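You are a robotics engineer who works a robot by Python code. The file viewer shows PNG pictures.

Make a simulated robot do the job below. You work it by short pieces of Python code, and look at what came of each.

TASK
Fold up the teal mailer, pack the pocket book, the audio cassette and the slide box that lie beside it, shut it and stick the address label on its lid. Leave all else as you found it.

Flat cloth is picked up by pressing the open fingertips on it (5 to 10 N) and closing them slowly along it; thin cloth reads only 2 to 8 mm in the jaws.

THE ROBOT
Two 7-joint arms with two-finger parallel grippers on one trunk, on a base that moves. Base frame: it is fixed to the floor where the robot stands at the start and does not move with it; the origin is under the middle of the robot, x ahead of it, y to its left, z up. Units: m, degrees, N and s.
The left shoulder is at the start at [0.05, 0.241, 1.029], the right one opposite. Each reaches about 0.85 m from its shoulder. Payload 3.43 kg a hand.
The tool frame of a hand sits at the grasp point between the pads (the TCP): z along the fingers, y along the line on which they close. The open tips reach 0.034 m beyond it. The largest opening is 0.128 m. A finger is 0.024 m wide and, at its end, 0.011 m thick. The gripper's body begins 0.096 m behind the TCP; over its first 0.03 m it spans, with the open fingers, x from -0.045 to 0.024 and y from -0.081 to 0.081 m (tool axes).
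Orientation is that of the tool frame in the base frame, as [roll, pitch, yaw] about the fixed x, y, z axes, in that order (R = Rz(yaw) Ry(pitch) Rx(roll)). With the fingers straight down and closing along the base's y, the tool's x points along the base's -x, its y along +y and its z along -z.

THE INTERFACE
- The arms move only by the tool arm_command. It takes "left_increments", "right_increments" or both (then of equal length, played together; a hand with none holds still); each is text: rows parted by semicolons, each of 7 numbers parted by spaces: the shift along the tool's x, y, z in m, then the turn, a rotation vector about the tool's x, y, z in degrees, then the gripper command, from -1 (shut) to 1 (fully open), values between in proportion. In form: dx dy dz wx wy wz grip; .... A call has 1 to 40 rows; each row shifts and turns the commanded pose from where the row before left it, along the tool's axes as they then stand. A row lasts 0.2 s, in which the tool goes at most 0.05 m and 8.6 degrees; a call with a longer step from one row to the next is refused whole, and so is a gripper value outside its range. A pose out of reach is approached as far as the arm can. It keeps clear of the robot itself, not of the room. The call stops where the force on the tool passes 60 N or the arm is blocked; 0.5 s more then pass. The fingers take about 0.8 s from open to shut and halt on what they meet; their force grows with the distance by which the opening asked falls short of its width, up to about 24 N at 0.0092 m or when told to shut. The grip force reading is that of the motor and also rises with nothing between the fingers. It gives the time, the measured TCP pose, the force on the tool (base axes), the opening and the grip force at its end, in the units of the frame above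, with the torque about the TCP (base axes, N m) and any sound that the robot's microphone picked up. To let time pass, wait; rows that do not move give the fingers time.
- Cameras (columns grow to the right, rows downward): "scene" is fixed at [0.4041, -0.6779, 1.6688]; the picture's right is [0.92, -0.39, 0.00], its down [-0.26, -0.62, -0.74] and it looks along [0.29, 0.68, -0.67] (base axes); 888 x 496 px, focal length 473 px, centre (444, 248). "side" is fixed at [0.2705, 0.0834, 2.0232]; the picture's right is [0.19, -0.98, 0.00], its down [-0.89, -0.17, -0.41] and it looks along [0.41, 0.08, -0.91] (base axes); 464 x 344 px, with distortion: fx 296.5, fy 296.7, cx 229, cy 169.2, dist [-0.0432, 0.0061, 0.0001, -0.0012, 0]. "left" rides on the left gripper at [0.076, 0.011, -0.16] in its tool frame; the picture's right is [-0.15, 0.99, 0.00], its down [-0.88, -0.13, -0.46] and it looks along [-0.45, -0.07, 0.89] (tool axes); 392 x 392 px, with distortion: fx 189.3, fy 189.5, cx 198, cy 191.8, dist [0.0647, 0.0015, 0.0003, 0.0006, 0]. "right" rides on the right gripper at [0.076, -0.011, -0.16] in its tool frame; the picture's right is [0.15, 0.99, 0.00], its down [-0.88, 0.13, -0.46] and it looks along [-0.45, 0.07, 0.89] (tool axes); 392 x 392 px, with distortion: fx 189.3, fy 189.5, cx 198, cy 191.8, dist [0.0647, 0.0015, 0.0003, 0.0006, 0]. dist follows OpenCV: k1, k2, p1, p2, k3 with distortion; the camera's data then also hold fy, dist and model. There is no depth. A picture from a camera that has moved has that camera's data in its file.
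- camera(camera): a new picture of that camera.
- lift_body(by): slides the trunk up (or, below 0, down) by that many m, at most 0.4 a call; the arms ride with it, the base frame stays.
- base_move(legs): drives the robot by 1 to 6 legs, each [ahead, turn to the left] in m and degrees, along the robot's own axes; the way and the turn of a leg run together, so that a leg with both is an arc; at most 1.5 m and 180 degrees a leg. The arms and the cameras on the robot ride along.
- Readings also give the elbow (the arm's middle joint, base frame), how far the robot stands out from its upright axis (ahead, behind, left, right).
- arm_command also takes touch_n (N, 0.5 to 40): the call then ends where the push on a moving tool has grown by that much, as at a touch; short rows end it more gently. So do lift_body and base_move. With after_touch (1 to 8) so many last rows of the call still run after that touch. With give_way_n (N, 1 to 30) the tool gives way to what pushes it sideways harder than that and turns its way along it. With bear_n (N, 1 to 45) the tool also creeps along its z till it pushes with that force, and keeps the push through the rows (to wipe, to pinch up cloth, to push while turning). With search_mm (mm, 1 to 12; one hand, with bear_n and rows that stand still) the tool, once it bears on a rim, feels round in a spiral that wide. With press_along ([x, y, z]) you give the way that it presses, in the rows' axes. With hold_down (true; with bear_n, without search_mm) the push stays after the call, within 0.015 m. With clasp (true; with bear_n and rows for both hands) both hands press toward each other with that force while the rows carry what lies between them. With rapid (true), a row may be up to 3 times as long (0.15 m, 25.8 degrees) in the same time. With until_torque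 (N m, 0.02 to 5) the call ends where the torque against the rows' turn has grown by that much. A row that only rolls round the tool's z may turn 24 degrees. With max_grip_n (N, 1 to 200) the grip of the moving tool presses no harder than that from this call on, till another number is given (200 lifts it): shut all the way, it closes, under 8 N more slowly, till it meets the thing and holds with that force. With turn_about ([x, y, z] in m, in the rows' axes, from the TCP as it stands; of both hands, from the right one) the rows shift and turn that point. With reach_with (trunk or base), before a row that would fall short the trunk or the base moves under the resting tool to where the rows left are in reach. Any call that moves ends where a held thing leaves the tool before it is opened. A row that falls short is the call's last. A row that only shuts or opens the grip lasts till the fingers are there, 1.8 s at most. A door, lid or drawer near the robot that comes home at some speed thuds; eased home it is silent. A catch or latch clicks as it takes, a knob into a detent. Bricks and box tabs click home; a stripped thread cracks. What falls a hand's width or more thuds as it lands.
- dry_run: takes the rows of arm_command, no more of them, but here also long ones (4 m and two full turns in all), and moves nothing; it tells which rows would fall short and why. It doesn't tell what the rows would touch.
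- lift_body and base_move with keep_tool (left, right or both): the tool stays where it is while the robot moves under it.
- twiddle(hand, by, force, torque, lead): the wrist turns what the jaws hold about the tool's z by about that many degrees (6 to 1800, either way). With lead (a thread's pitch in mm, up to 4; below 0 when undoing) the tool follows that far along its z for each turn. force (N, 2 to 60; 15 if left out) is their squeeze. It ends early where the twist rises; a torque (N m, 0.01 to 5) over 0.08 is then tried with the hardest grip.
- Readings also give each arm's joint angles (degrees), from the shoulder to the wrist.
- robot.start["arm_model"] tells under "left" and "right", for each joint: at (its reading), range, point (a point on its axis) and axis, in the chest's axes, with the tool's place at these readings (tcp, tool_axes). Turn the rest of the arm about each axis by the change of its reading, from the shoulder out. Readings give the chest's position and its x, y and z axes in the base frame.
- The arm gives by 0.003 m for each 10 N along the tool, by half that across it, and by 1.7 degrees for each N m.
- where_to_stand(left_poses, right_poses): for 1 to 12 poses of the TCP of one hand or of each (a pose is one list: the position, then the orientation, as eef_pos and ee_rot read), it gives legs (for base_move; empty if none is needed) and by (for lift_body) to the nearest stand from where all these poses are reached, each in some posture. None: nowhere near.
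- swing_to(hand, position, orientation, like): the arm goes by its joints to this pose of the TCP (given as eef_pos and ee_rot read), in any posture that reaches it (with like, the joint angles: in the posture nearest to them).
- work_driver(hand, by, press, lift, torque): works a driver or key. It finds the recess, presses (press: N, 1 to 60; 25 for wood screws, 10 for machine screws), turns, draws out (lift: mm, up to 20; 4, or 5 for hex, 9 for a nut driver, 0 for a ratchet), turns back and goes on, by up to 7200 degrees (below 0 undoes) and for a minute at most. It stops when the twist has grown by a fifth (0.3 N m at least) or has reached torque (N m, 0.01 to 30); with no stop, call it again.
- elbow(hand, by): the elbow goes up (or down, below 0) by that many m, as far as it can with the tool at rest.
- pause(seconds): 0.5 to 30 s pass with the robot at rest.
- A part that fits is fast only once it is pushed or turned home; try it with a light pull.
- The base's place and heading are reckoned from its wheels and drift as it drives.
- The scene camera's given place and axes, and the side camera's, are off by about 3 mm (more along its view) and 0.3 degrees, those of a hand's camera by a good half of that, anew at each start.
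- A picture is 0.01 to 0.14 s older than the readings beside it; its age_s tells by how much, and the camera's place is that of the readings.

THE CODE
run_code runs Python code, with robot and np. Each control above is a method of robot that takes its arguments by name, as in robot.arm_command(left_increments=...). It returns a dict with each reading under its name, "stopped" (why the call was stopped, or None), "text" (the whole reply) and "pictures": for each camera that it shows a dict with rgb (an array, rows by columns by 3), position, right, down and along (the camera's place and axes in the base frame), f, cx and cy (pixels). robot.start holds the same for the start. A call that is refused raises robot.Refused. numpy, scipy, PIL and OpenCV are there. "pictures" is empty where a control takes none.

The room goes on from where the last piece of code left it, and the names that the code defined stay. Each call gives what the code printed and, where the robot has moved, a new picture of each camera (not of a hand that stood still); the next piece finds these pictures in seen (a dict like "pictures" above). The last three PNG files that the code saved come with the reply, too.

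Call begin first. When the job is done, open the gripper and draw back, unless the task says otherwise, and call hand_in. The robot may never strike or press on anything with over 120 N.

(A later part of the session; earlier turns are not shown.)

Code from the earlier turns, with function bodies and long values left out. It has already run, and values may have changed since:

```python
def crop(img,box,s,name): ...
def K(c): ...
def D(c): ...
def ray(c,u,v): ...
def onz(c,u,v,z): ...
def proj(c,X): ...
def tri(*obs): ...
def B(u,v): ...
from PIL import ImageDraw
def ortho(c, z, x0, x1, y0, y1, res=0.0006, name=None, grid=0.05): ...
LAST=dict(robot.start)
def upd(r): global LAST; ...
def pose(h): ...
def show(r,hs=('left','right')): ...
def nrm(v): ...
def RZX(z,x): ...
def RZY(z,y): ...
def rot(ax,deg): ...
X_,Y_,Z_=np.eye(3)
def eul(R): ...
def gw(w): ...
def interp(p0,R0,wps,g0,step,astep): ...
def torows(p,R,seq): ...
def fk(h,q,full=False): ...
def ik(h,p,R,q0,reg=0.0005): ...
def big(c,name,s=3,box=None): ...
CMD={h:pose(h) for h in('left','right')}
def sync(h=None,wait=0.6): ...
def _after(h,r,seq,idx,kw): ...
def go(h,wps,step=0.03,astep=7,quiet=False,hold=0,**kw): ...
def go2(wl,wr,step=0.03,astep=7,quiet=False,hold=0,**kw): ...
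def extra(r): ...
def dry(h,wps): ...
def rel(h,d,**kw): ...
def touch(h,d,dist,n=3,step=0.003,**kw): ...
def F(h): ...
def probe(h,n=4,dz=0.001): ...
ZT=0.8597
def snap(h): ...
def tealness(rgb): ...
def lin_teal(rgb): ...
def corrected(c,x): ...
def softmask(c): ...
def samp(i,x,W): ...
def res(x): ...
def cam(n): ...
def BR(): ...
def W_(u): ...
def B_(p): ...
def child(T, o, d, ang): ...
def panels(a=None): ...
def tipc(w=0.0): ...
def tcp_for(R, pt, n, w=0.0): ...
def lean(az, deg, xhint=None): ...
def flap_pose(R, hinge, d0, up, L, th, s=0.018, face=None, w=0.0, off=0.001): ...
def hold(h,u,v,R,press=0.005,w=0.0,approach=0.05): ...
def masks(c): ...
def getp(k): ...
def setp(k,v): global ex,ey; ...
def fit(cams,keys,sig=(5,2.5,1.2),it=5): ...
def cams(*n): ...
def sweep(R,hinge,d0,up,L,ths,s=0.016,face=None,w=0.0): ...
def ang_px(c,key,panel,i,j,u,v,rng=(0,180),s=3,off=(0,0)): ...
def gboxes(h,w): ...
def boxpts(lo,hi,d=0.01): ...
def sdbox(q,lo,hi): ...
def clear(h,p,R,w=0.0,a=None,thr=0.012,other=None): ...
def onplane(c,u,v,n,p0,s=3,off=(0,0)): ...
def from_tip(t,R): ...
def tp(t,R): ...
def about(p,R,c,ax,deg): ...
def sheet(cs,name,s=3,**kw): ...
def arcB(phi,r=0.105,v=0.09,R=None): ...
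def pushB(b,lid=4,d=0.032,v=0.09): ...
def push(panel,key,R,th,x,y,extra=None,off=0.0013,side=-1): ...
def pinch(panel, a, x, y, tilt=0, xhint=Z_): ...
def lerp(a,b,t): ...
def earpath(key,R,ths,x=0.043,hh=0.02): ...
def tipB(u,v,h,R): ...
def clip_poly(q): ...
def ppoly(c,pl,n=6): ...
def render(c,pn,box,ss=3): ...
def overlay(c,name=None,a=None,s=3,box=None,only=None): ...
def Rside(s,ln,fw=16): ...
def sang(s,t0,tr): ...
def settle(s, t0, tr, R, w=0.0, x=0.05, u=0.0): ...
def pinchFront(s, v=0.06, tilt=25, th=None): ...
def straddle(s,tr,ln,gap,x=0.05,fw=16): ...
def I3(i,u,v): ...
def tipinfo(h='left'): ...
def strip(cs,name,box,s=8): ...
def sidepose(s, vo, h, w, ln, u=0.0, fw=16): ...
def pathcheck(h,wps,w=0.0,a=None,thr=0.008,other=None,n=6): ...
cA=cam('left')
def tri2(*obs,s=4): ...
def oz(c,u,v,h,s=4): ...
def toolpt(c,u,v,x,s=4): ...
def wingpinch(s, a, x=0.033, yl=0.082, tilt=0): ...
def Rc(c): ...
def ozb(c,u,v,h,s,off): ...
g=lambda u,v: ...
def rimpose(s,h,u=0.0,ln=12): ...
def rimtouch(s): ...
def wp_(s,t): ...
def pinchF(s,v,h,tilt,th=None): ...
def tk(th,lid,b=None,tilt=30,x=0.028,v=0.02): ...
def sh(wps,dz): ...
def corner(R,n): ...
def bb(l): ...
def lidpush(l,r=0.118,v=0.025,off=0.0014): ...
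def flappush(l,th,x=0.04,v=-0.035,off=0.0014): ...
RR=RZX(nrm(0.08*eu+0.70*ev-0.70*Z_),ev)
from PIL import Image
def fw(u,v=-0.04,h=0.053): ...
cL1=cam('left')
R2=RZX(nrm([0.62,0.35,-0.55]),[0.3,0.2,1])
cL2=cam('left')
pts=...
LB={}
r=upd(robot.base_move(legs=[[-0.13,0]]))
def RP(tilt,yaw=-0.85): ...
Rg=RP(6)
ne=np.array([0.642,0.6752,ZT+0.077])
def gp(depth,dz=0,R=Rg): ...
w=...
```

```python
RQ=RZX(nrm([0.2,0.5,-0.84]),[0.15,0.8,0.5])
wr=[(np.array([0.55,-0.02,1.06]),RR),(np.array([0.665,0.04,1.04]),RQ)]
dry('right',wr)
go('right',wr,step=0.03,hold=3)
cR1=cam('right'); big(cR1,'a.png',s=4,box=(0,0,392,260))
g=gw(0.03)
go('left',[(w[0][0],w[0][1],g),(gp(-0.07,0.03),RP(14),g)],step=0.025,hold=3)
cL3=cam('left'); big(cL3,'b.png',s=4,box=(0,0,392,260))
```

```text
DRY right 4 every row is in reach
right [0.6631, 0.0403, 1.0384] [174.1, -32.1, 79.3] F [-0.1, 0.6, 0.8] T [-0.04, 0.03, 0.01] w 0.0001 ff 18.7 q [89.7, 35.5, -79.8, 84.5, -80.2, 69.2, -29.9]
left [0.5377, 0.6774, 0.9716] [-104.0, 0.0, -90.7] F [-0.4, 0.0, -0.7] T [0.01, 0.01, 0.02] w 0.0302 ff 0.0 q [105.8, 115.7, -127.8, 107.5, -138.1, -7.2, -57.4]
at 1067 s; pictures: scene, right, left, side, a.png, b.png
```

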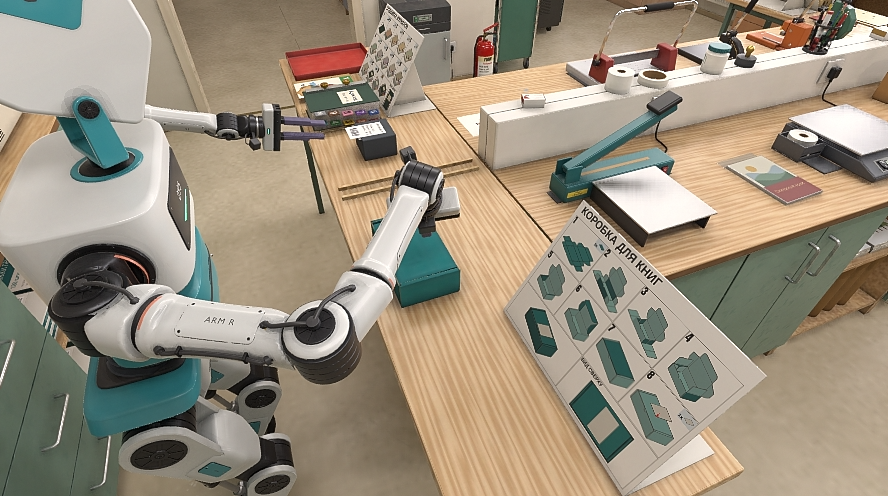

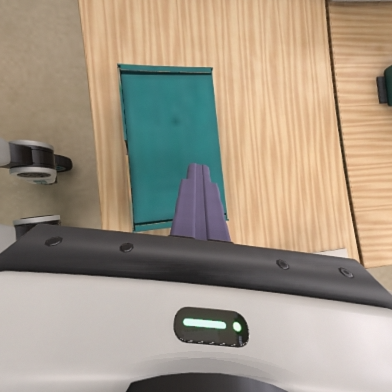

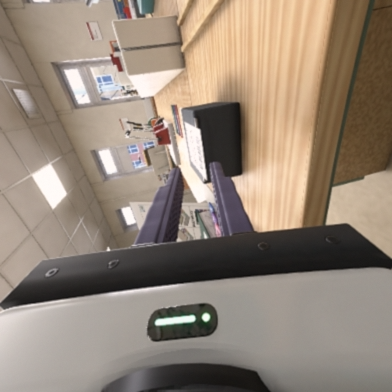

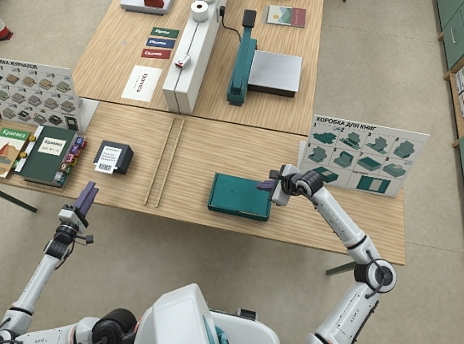

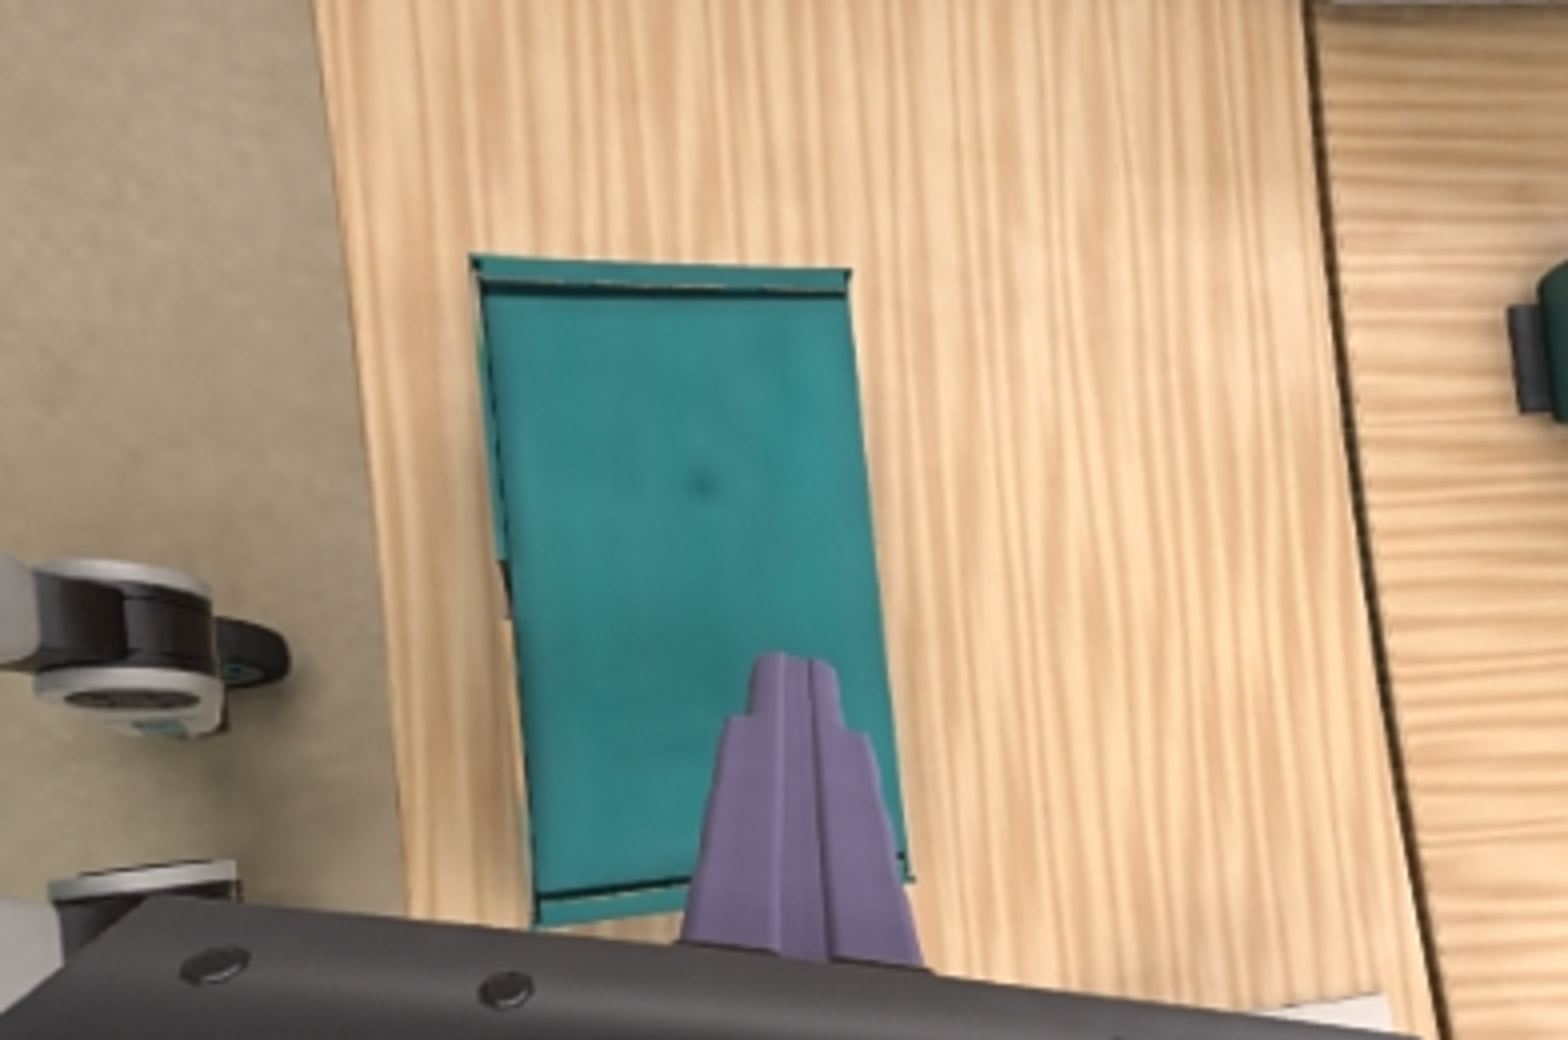

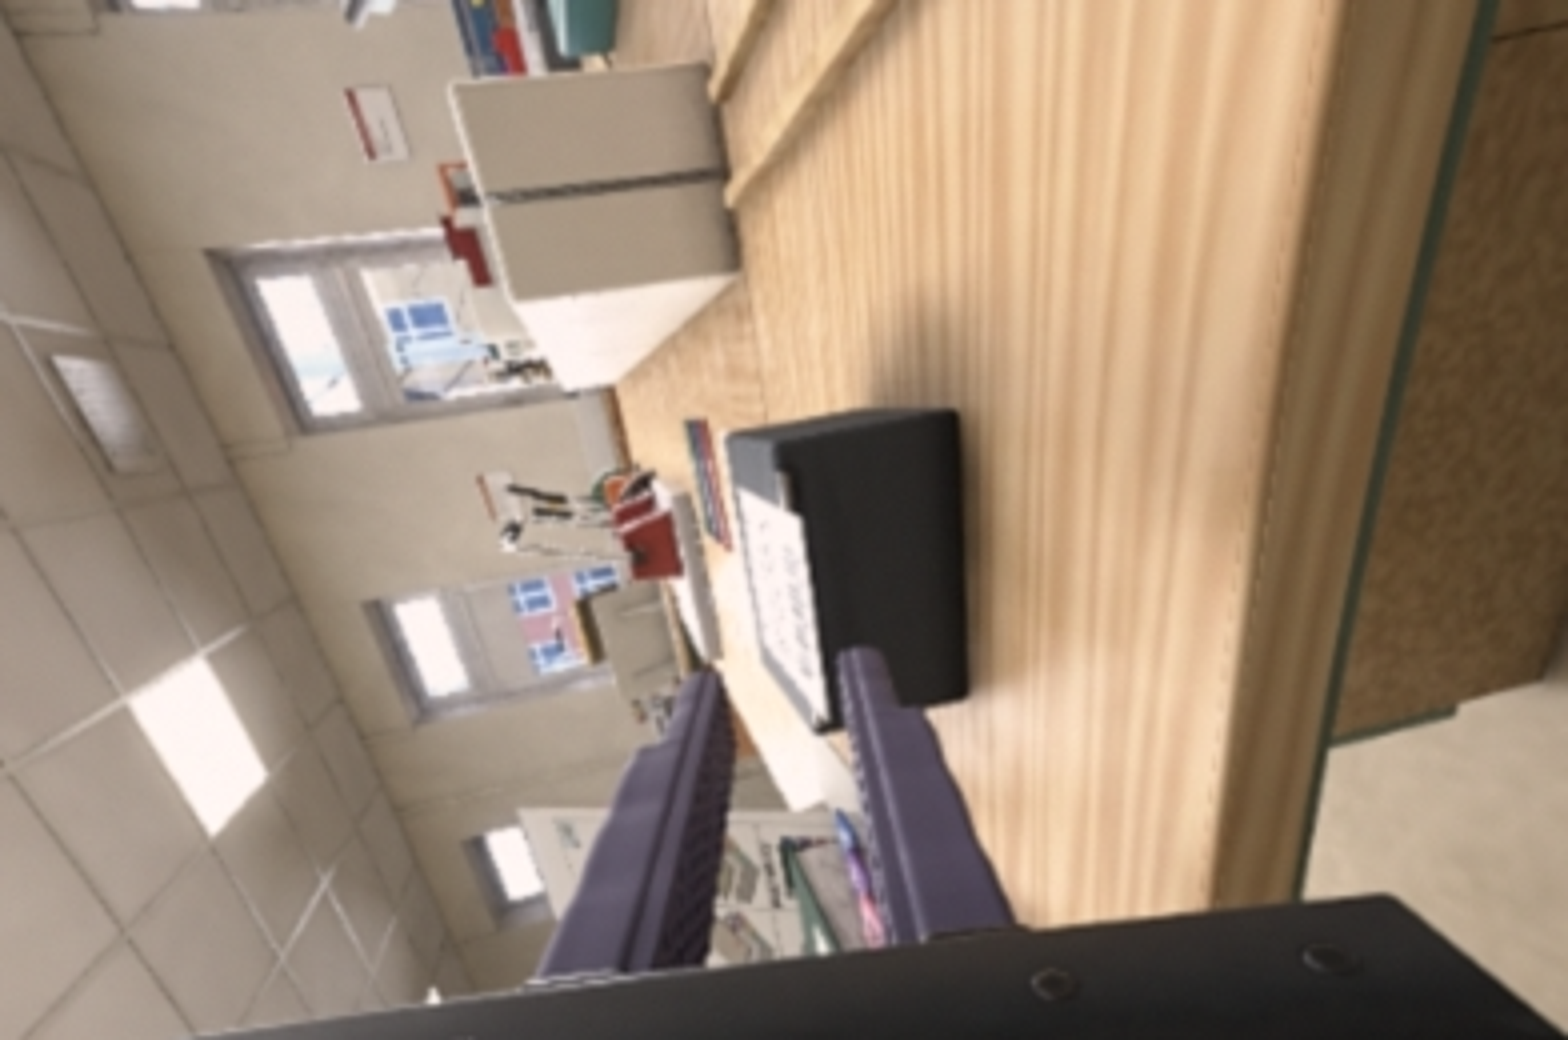

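```python
def lw(k): return np.r_[LB[k][:2],LB[k][2]+ZT]
def drawpts(c,P,name,box,s=8,poly=True):
    I=Image.fromarray(c['rgb']).crop(box); I=I.resize((I.width*s,I.height*s),Image.BICUBIC); d=ImageDraw.Draw(I)
    uv=proj(c,np.array(P)); q=[((u+0.5-box[0])*s,(v+0.5-box[1])*s) for u,v in uv]
    for x,y in q: d.ellipse([x-4,y-4,x+4,y+4],outline=(255,0,0))
    I.save(name); return q
P=[lw(k) for k in ['FL','FR','NR','NL','barR','barL']]
drawpts(cL3,P,'a.png',(150,90,260,200),10)
for k,uv in (('c1',(471,254)),('c2',(852,269)),('c3',(914,880)),('c4',(534,930))):
    p=oz(cR1,*uv,0.071); print(k,p,np.round(B_(p)*1000,1))
sync('left',0)
r=go('left',[(gp(-0.04,0.005),RP(8)),(gp(-0.015),Rg)],step=0.01,hold=3,touch_n=5)
cL4=cam('left'); drawpts(cL4,P,'b.png',(140,90,260,220),10)
p,R=pose('left'); print('tip',p+R[:,2]*0.034-ne)
```

```text
c1 [0.5884 0.2366 0.9307] [-73.7 120.7  70. ]
c2 [0.728  0.2343 0.9307] [ 65.9 122.6  70. ]
c3 [ 0.7224 -0.0038  0.9307] [  67.4 -115.6   70. ]
c4 [ 0.5844 -0.0022  0.9307] [ -70.6 -118.1   70. ]
left [0.5952, 0.6766, 0.9386] [-96.1, 0.1, -90.8] F [0.3, -0.5, -0.4] T [-0.02, 0.02, 0.0] w 0.0302 ff 0.2 q [106.3, 94.3, -147.7, 94.0, -92.7, -35.1, -91.9]
tip [-0.013   0.0009 -0.0017]
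at 1070 s; pictures: scene, left, side, a.png, b.png
```

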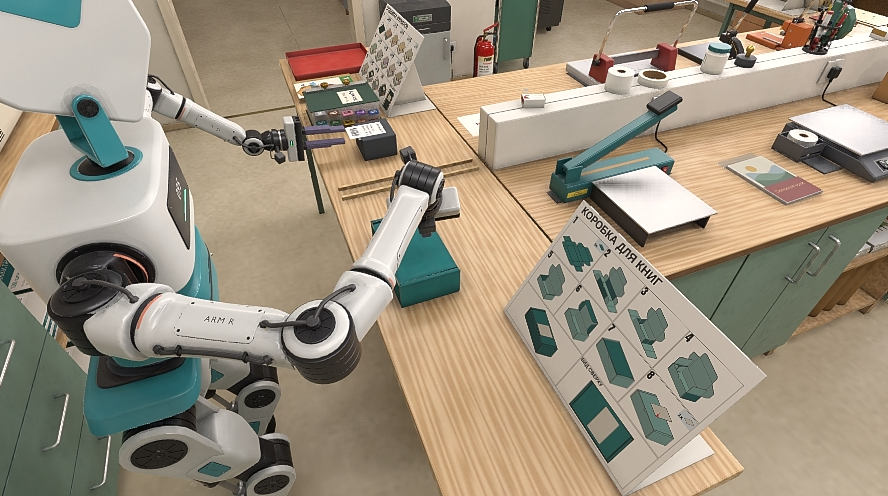

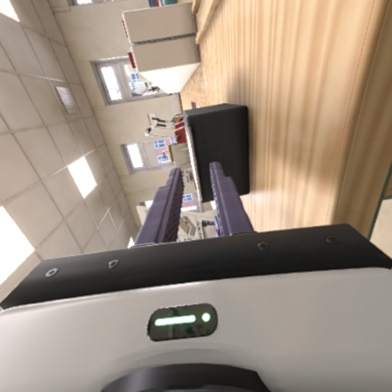

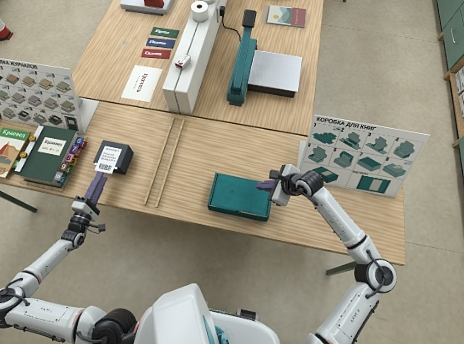

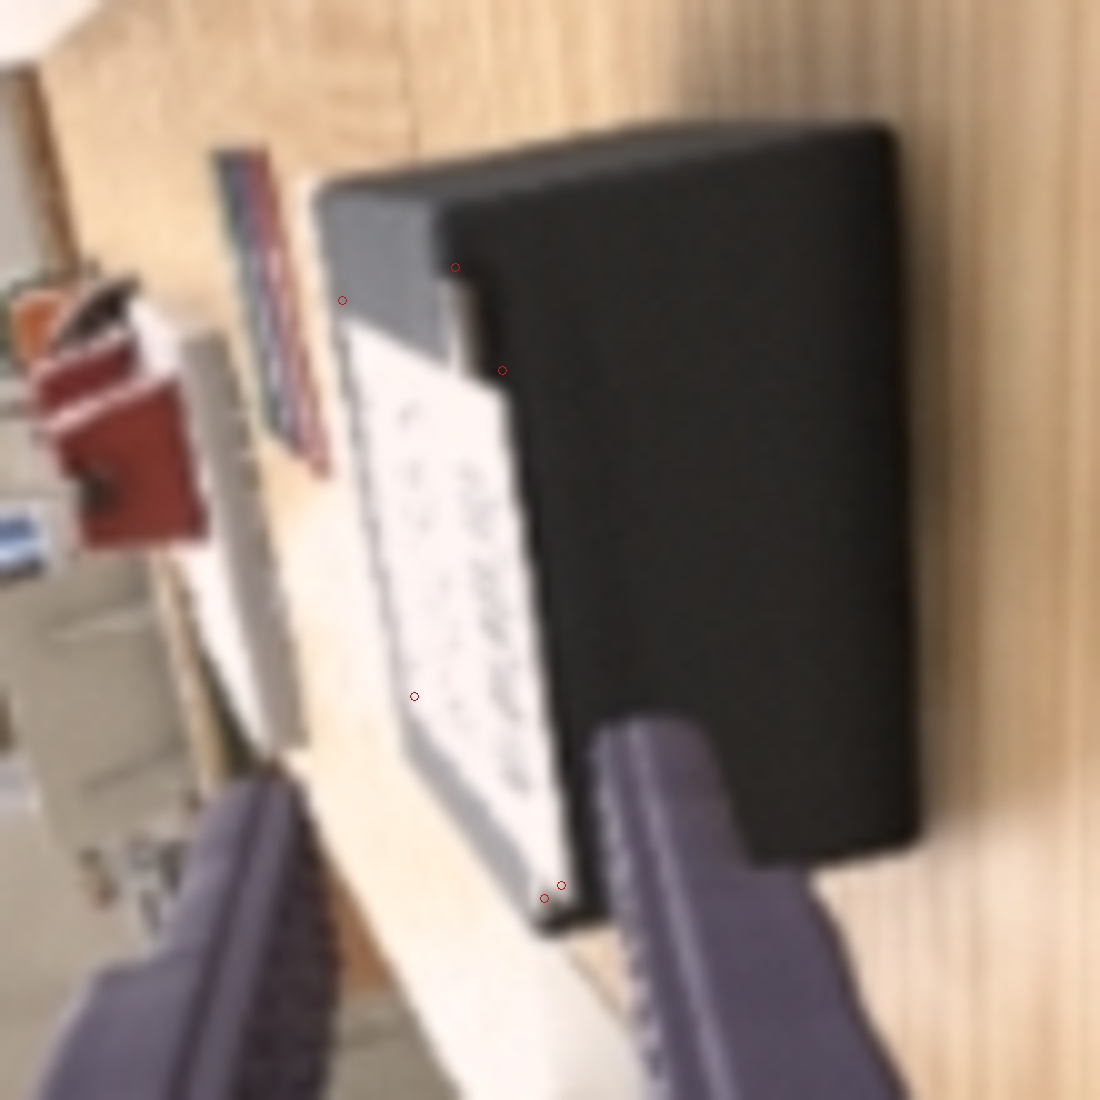

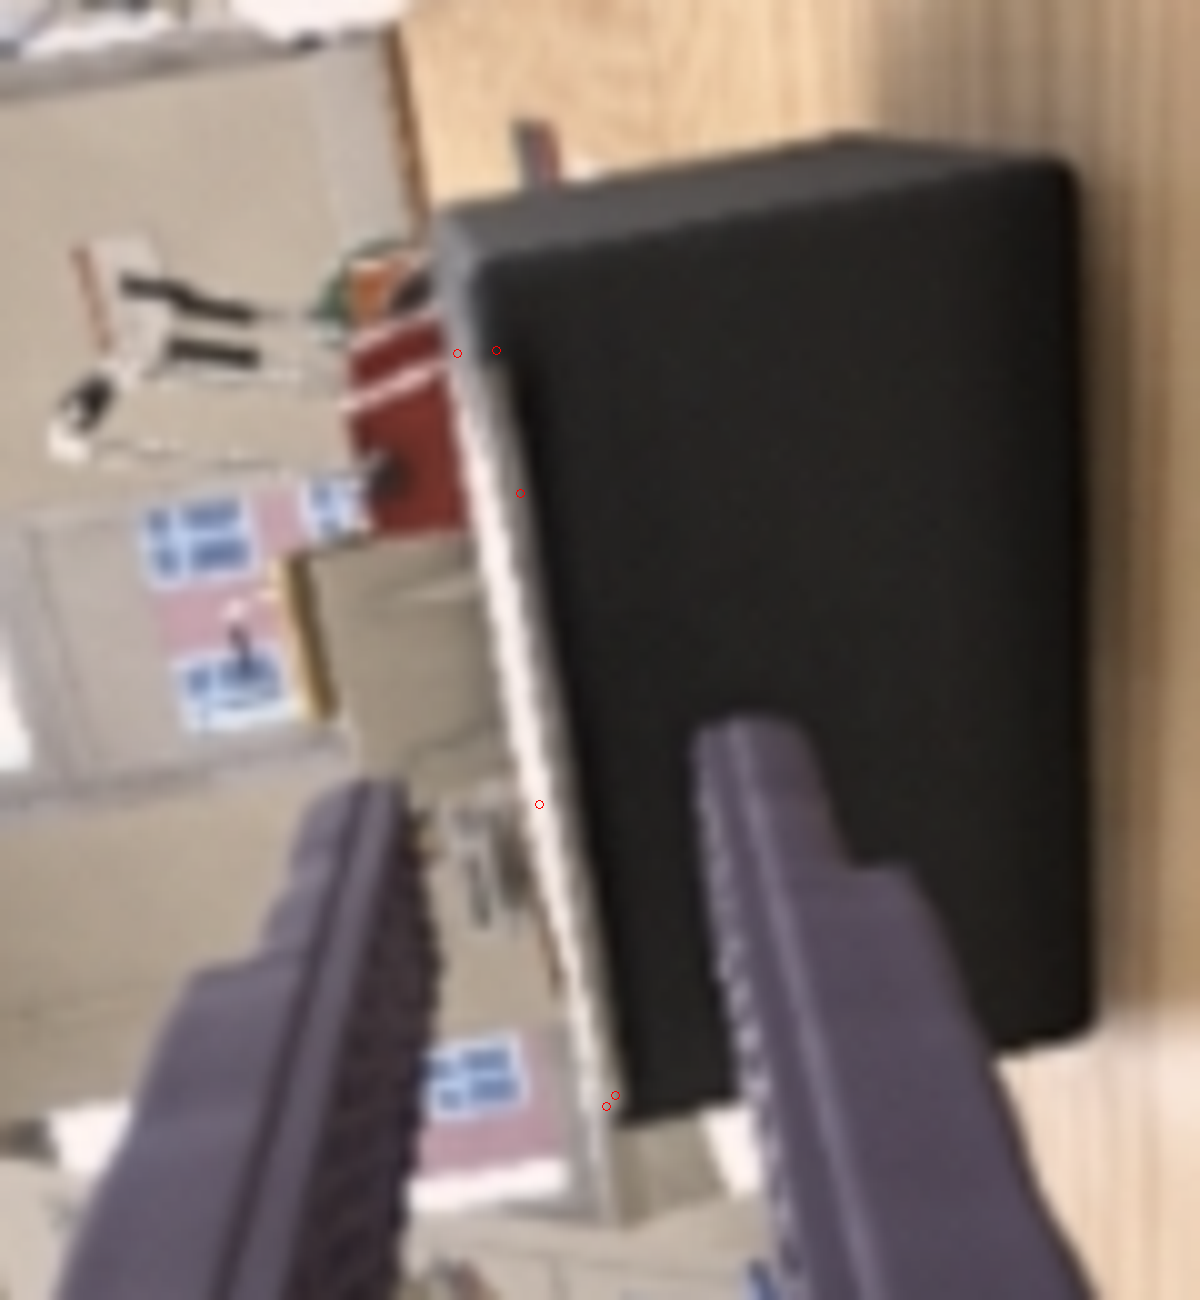

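```python
ne=np.array([0.641,0.678,ZT+0.077])
sync('left',0.5)
r=go('left',[(gp(-0.005),Rg,gw(0.018)),(gp(0.015),Rg,gw(0.018))],step=0.005,hold=3,touch_n=4)
p,R=pose('left'); print('tip',p+R[:,2]*0.034-ne)
cL5=cam('left'); big(cL5,'a.png',s=10,box=(140,90,260,230))
big(cam('scene'),'b.png',s=12,box=(300,100,410,170))
```

```text
left [0.6233, 0.6772, 0.9398] [-96.1, 0.1, -90.8] F [-0.1, -0.8, -0.4] T [-0.02, -0.01, 0.0] w 0.0181 ff 0.1 q [104.8, 88.2, -147.5, 90.2, -88.3, -36.7, -91.1]
tip [ 0.0161 -0.0013 -0.0005]
at 1073 s; pictures: scene, left, side, a.png, b.png
```

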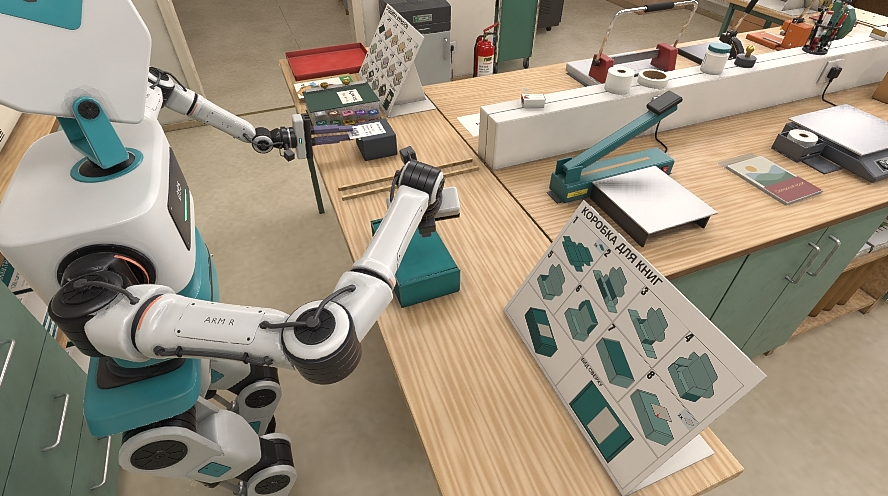

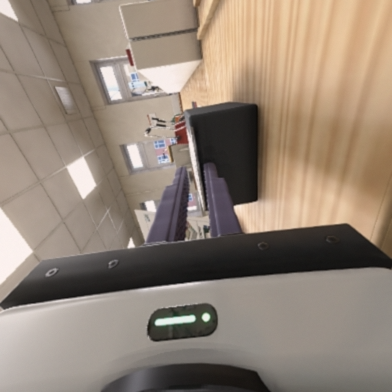

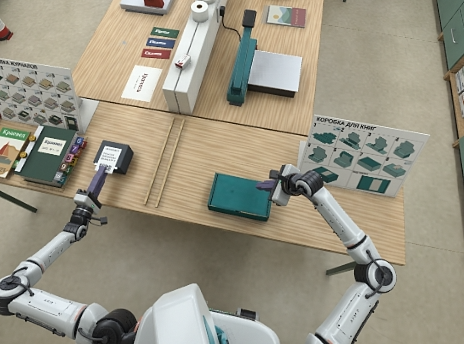

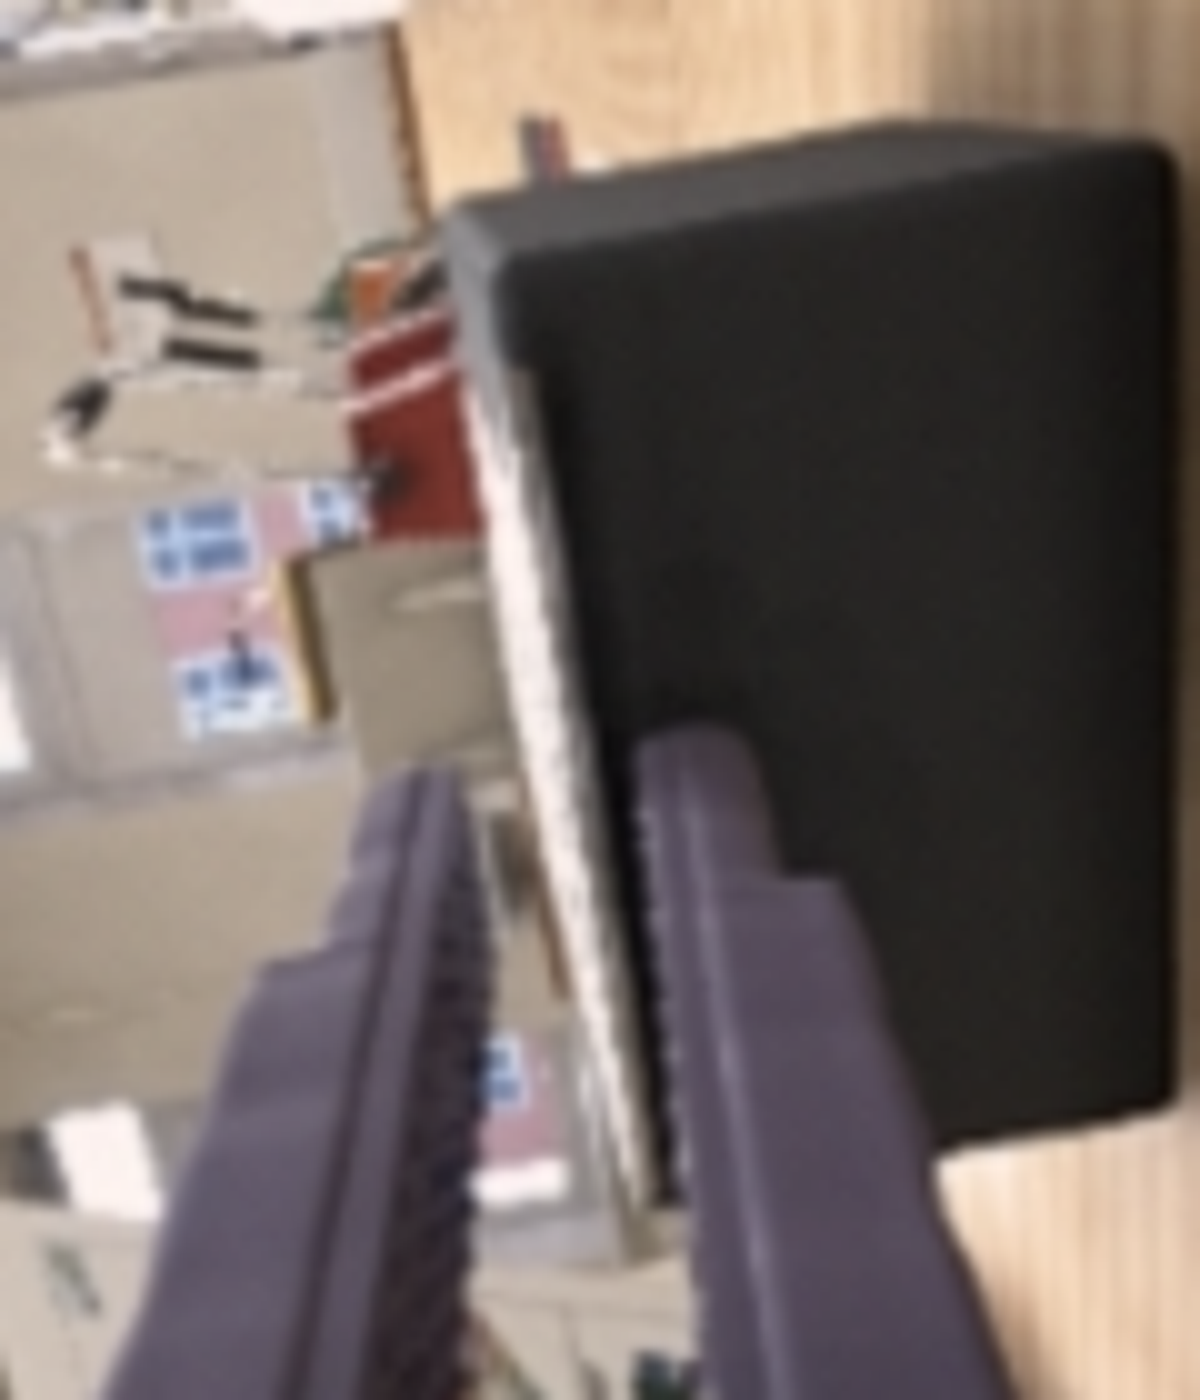

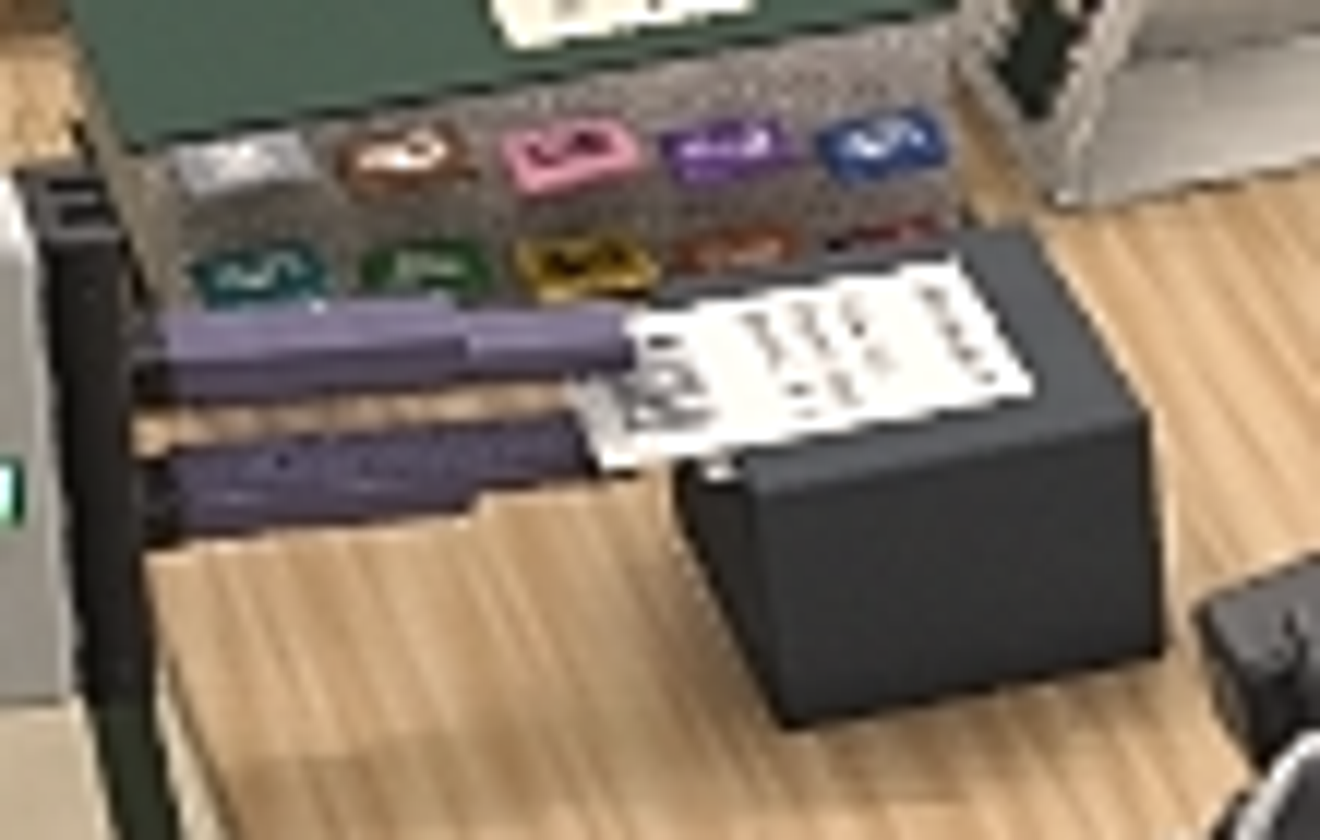

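```python
p,R=CMD['left']
for wv in (0.012,0.006,0.0):
    r=go('left',[(p,R,gw(wv) if wv else -1)],hold=2,quiet=True,max_grip_n=200)
r=upd(robot.pause(seconds=0.8)); show(r,('left',))
big(cam('left'),'a.png',s=9,box=(140,90,260,230))
r=rel('left',[-0.002,0,0.008],step=0.001,touch_n=5,hold=3)
big(cam('left'),'b.png',s=9,box=(140,90,260,230))
big(cam('scene'),'c.png',s=12,box=(300,100,410,170))
```

```text
left [0.6221, 0.6774, 0.944] [-95.2, 0.1, -90.8] F [-0.7, 0.2, 2.9] T [-0.01, -0.34, 0.04] w 0.0001 ff 21.8 q [104.5, 87.9, -147.6, 90.1, -88.1, -38.0, -91.0]
left [0.619, 0.6767, 0.9489] [-96.0, 0.2, -90.8] F [0.2, 0.4, -0.4] T [0.0, -0.02, -0.01] w 0.0001 ff 21.8 q [106.1, 91.0, -145.7, 92.0, -90.1, -33.5, -91.6]
at 1080 s; pictures: scene, left, side, a.png, b.png, c.png
```

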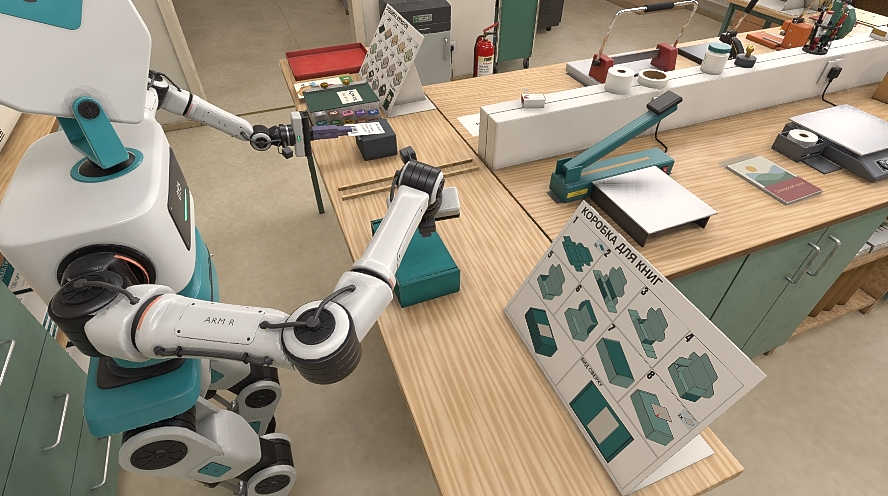

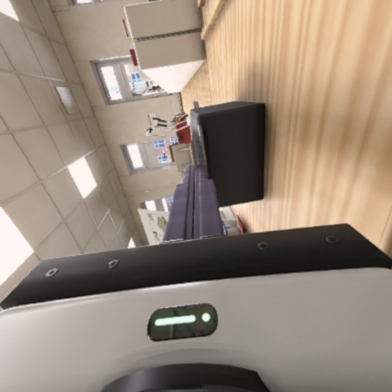

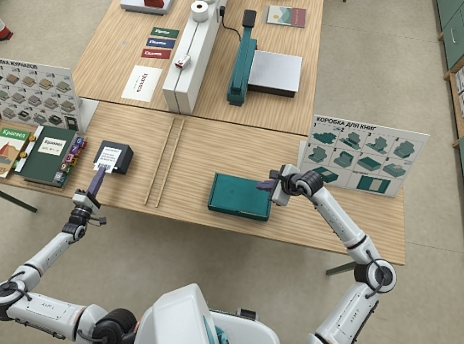

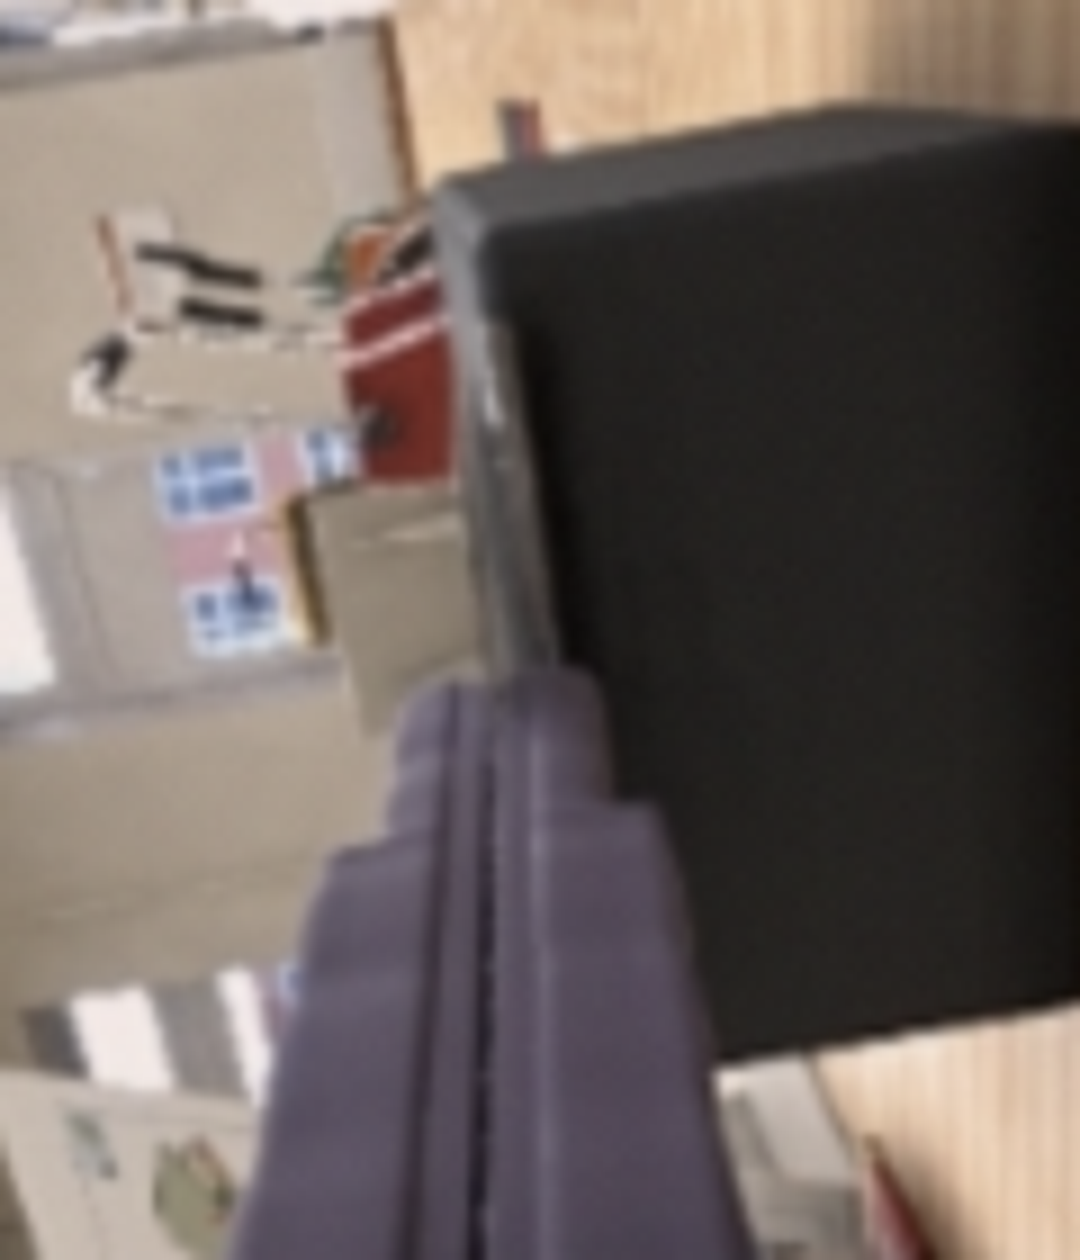

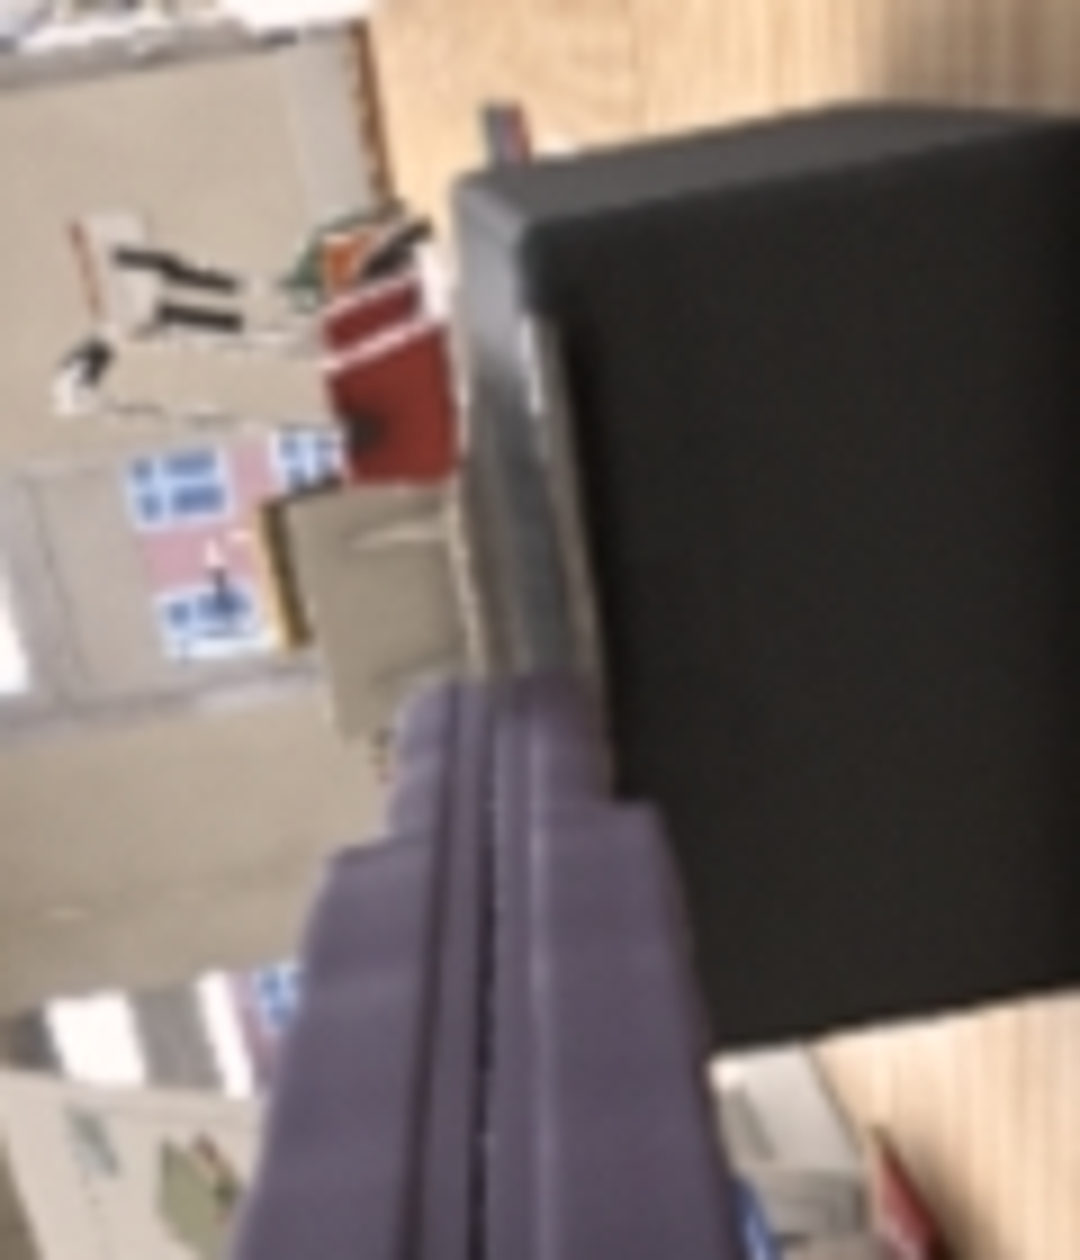

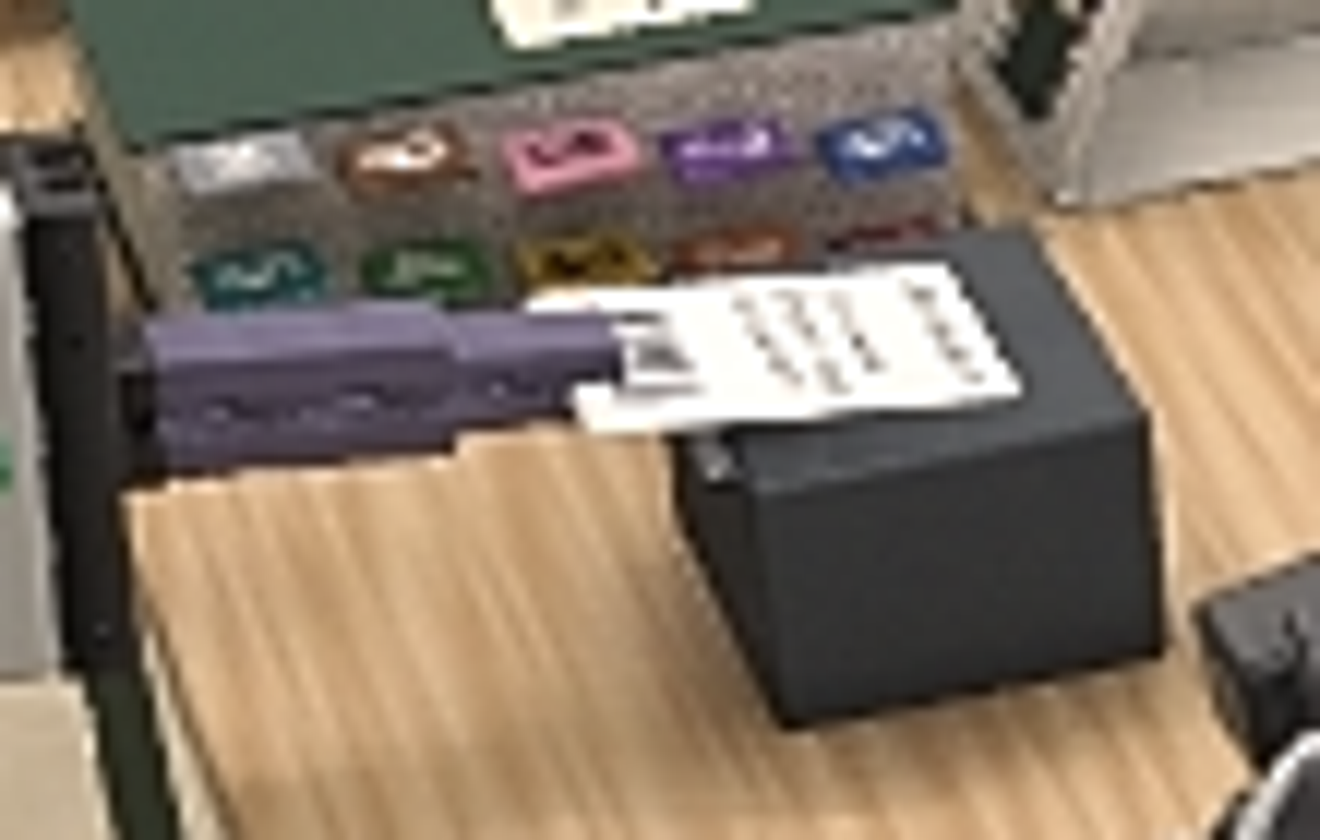

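```python
sync(wait=0.5)
rel('right',[0,-0.02,0.0],quiet=True)
p,R=CMD['left']
Rp=RP(8,-1.0)
w=[(p+np.array([-0.01,0,0.05]),R),(np.array([0.585,0.42,1.01]),Rp),(np.array([0.583,0.20,1.0]),Rp),(np.array([0.582,0.1175,0.985]),Rp)]
dry('left',w)
r=go('left',w[:1],step=0.01,hold=1)
big(cam('scene'),'c.png',s=12,box=(300,90,410,170))
r=go('left',w[1:],step=0.02,hold=4)
cR2=cam('right'); big(cR2,'a.png',s=4,box=(0,0,392,260))
cL6=cam('left'); big(cL6,'b.png',s=4,box=(0,0,392,260))
```

```text
DRY left 8 every row is in reach
left [0.6101, 0.6798, 0.9985] [-96.1, 0.0, -90.8] F [-0.4, -0.4, 0.7] T [0.04, 0.03, 0.01] w 0.0001 ff 21.8 q [102.7, 99.9, -129.9, 98.2, -97.1, -20.7, -89.7]
left [0.5811, 0.1186, 0.9857] [-97.8, -0.2, -91.5] F [0.7, 0.1, 1.8] T [-0.05, 0.0, -0.01] w 0.0001 ff 21.2 q [73.1, 12.0, -109.6, 117.0, -13.7, -107.0, -164.8]
at 1089 s; pictures: scene, right, left, side, c.png, a.png, b.png
```

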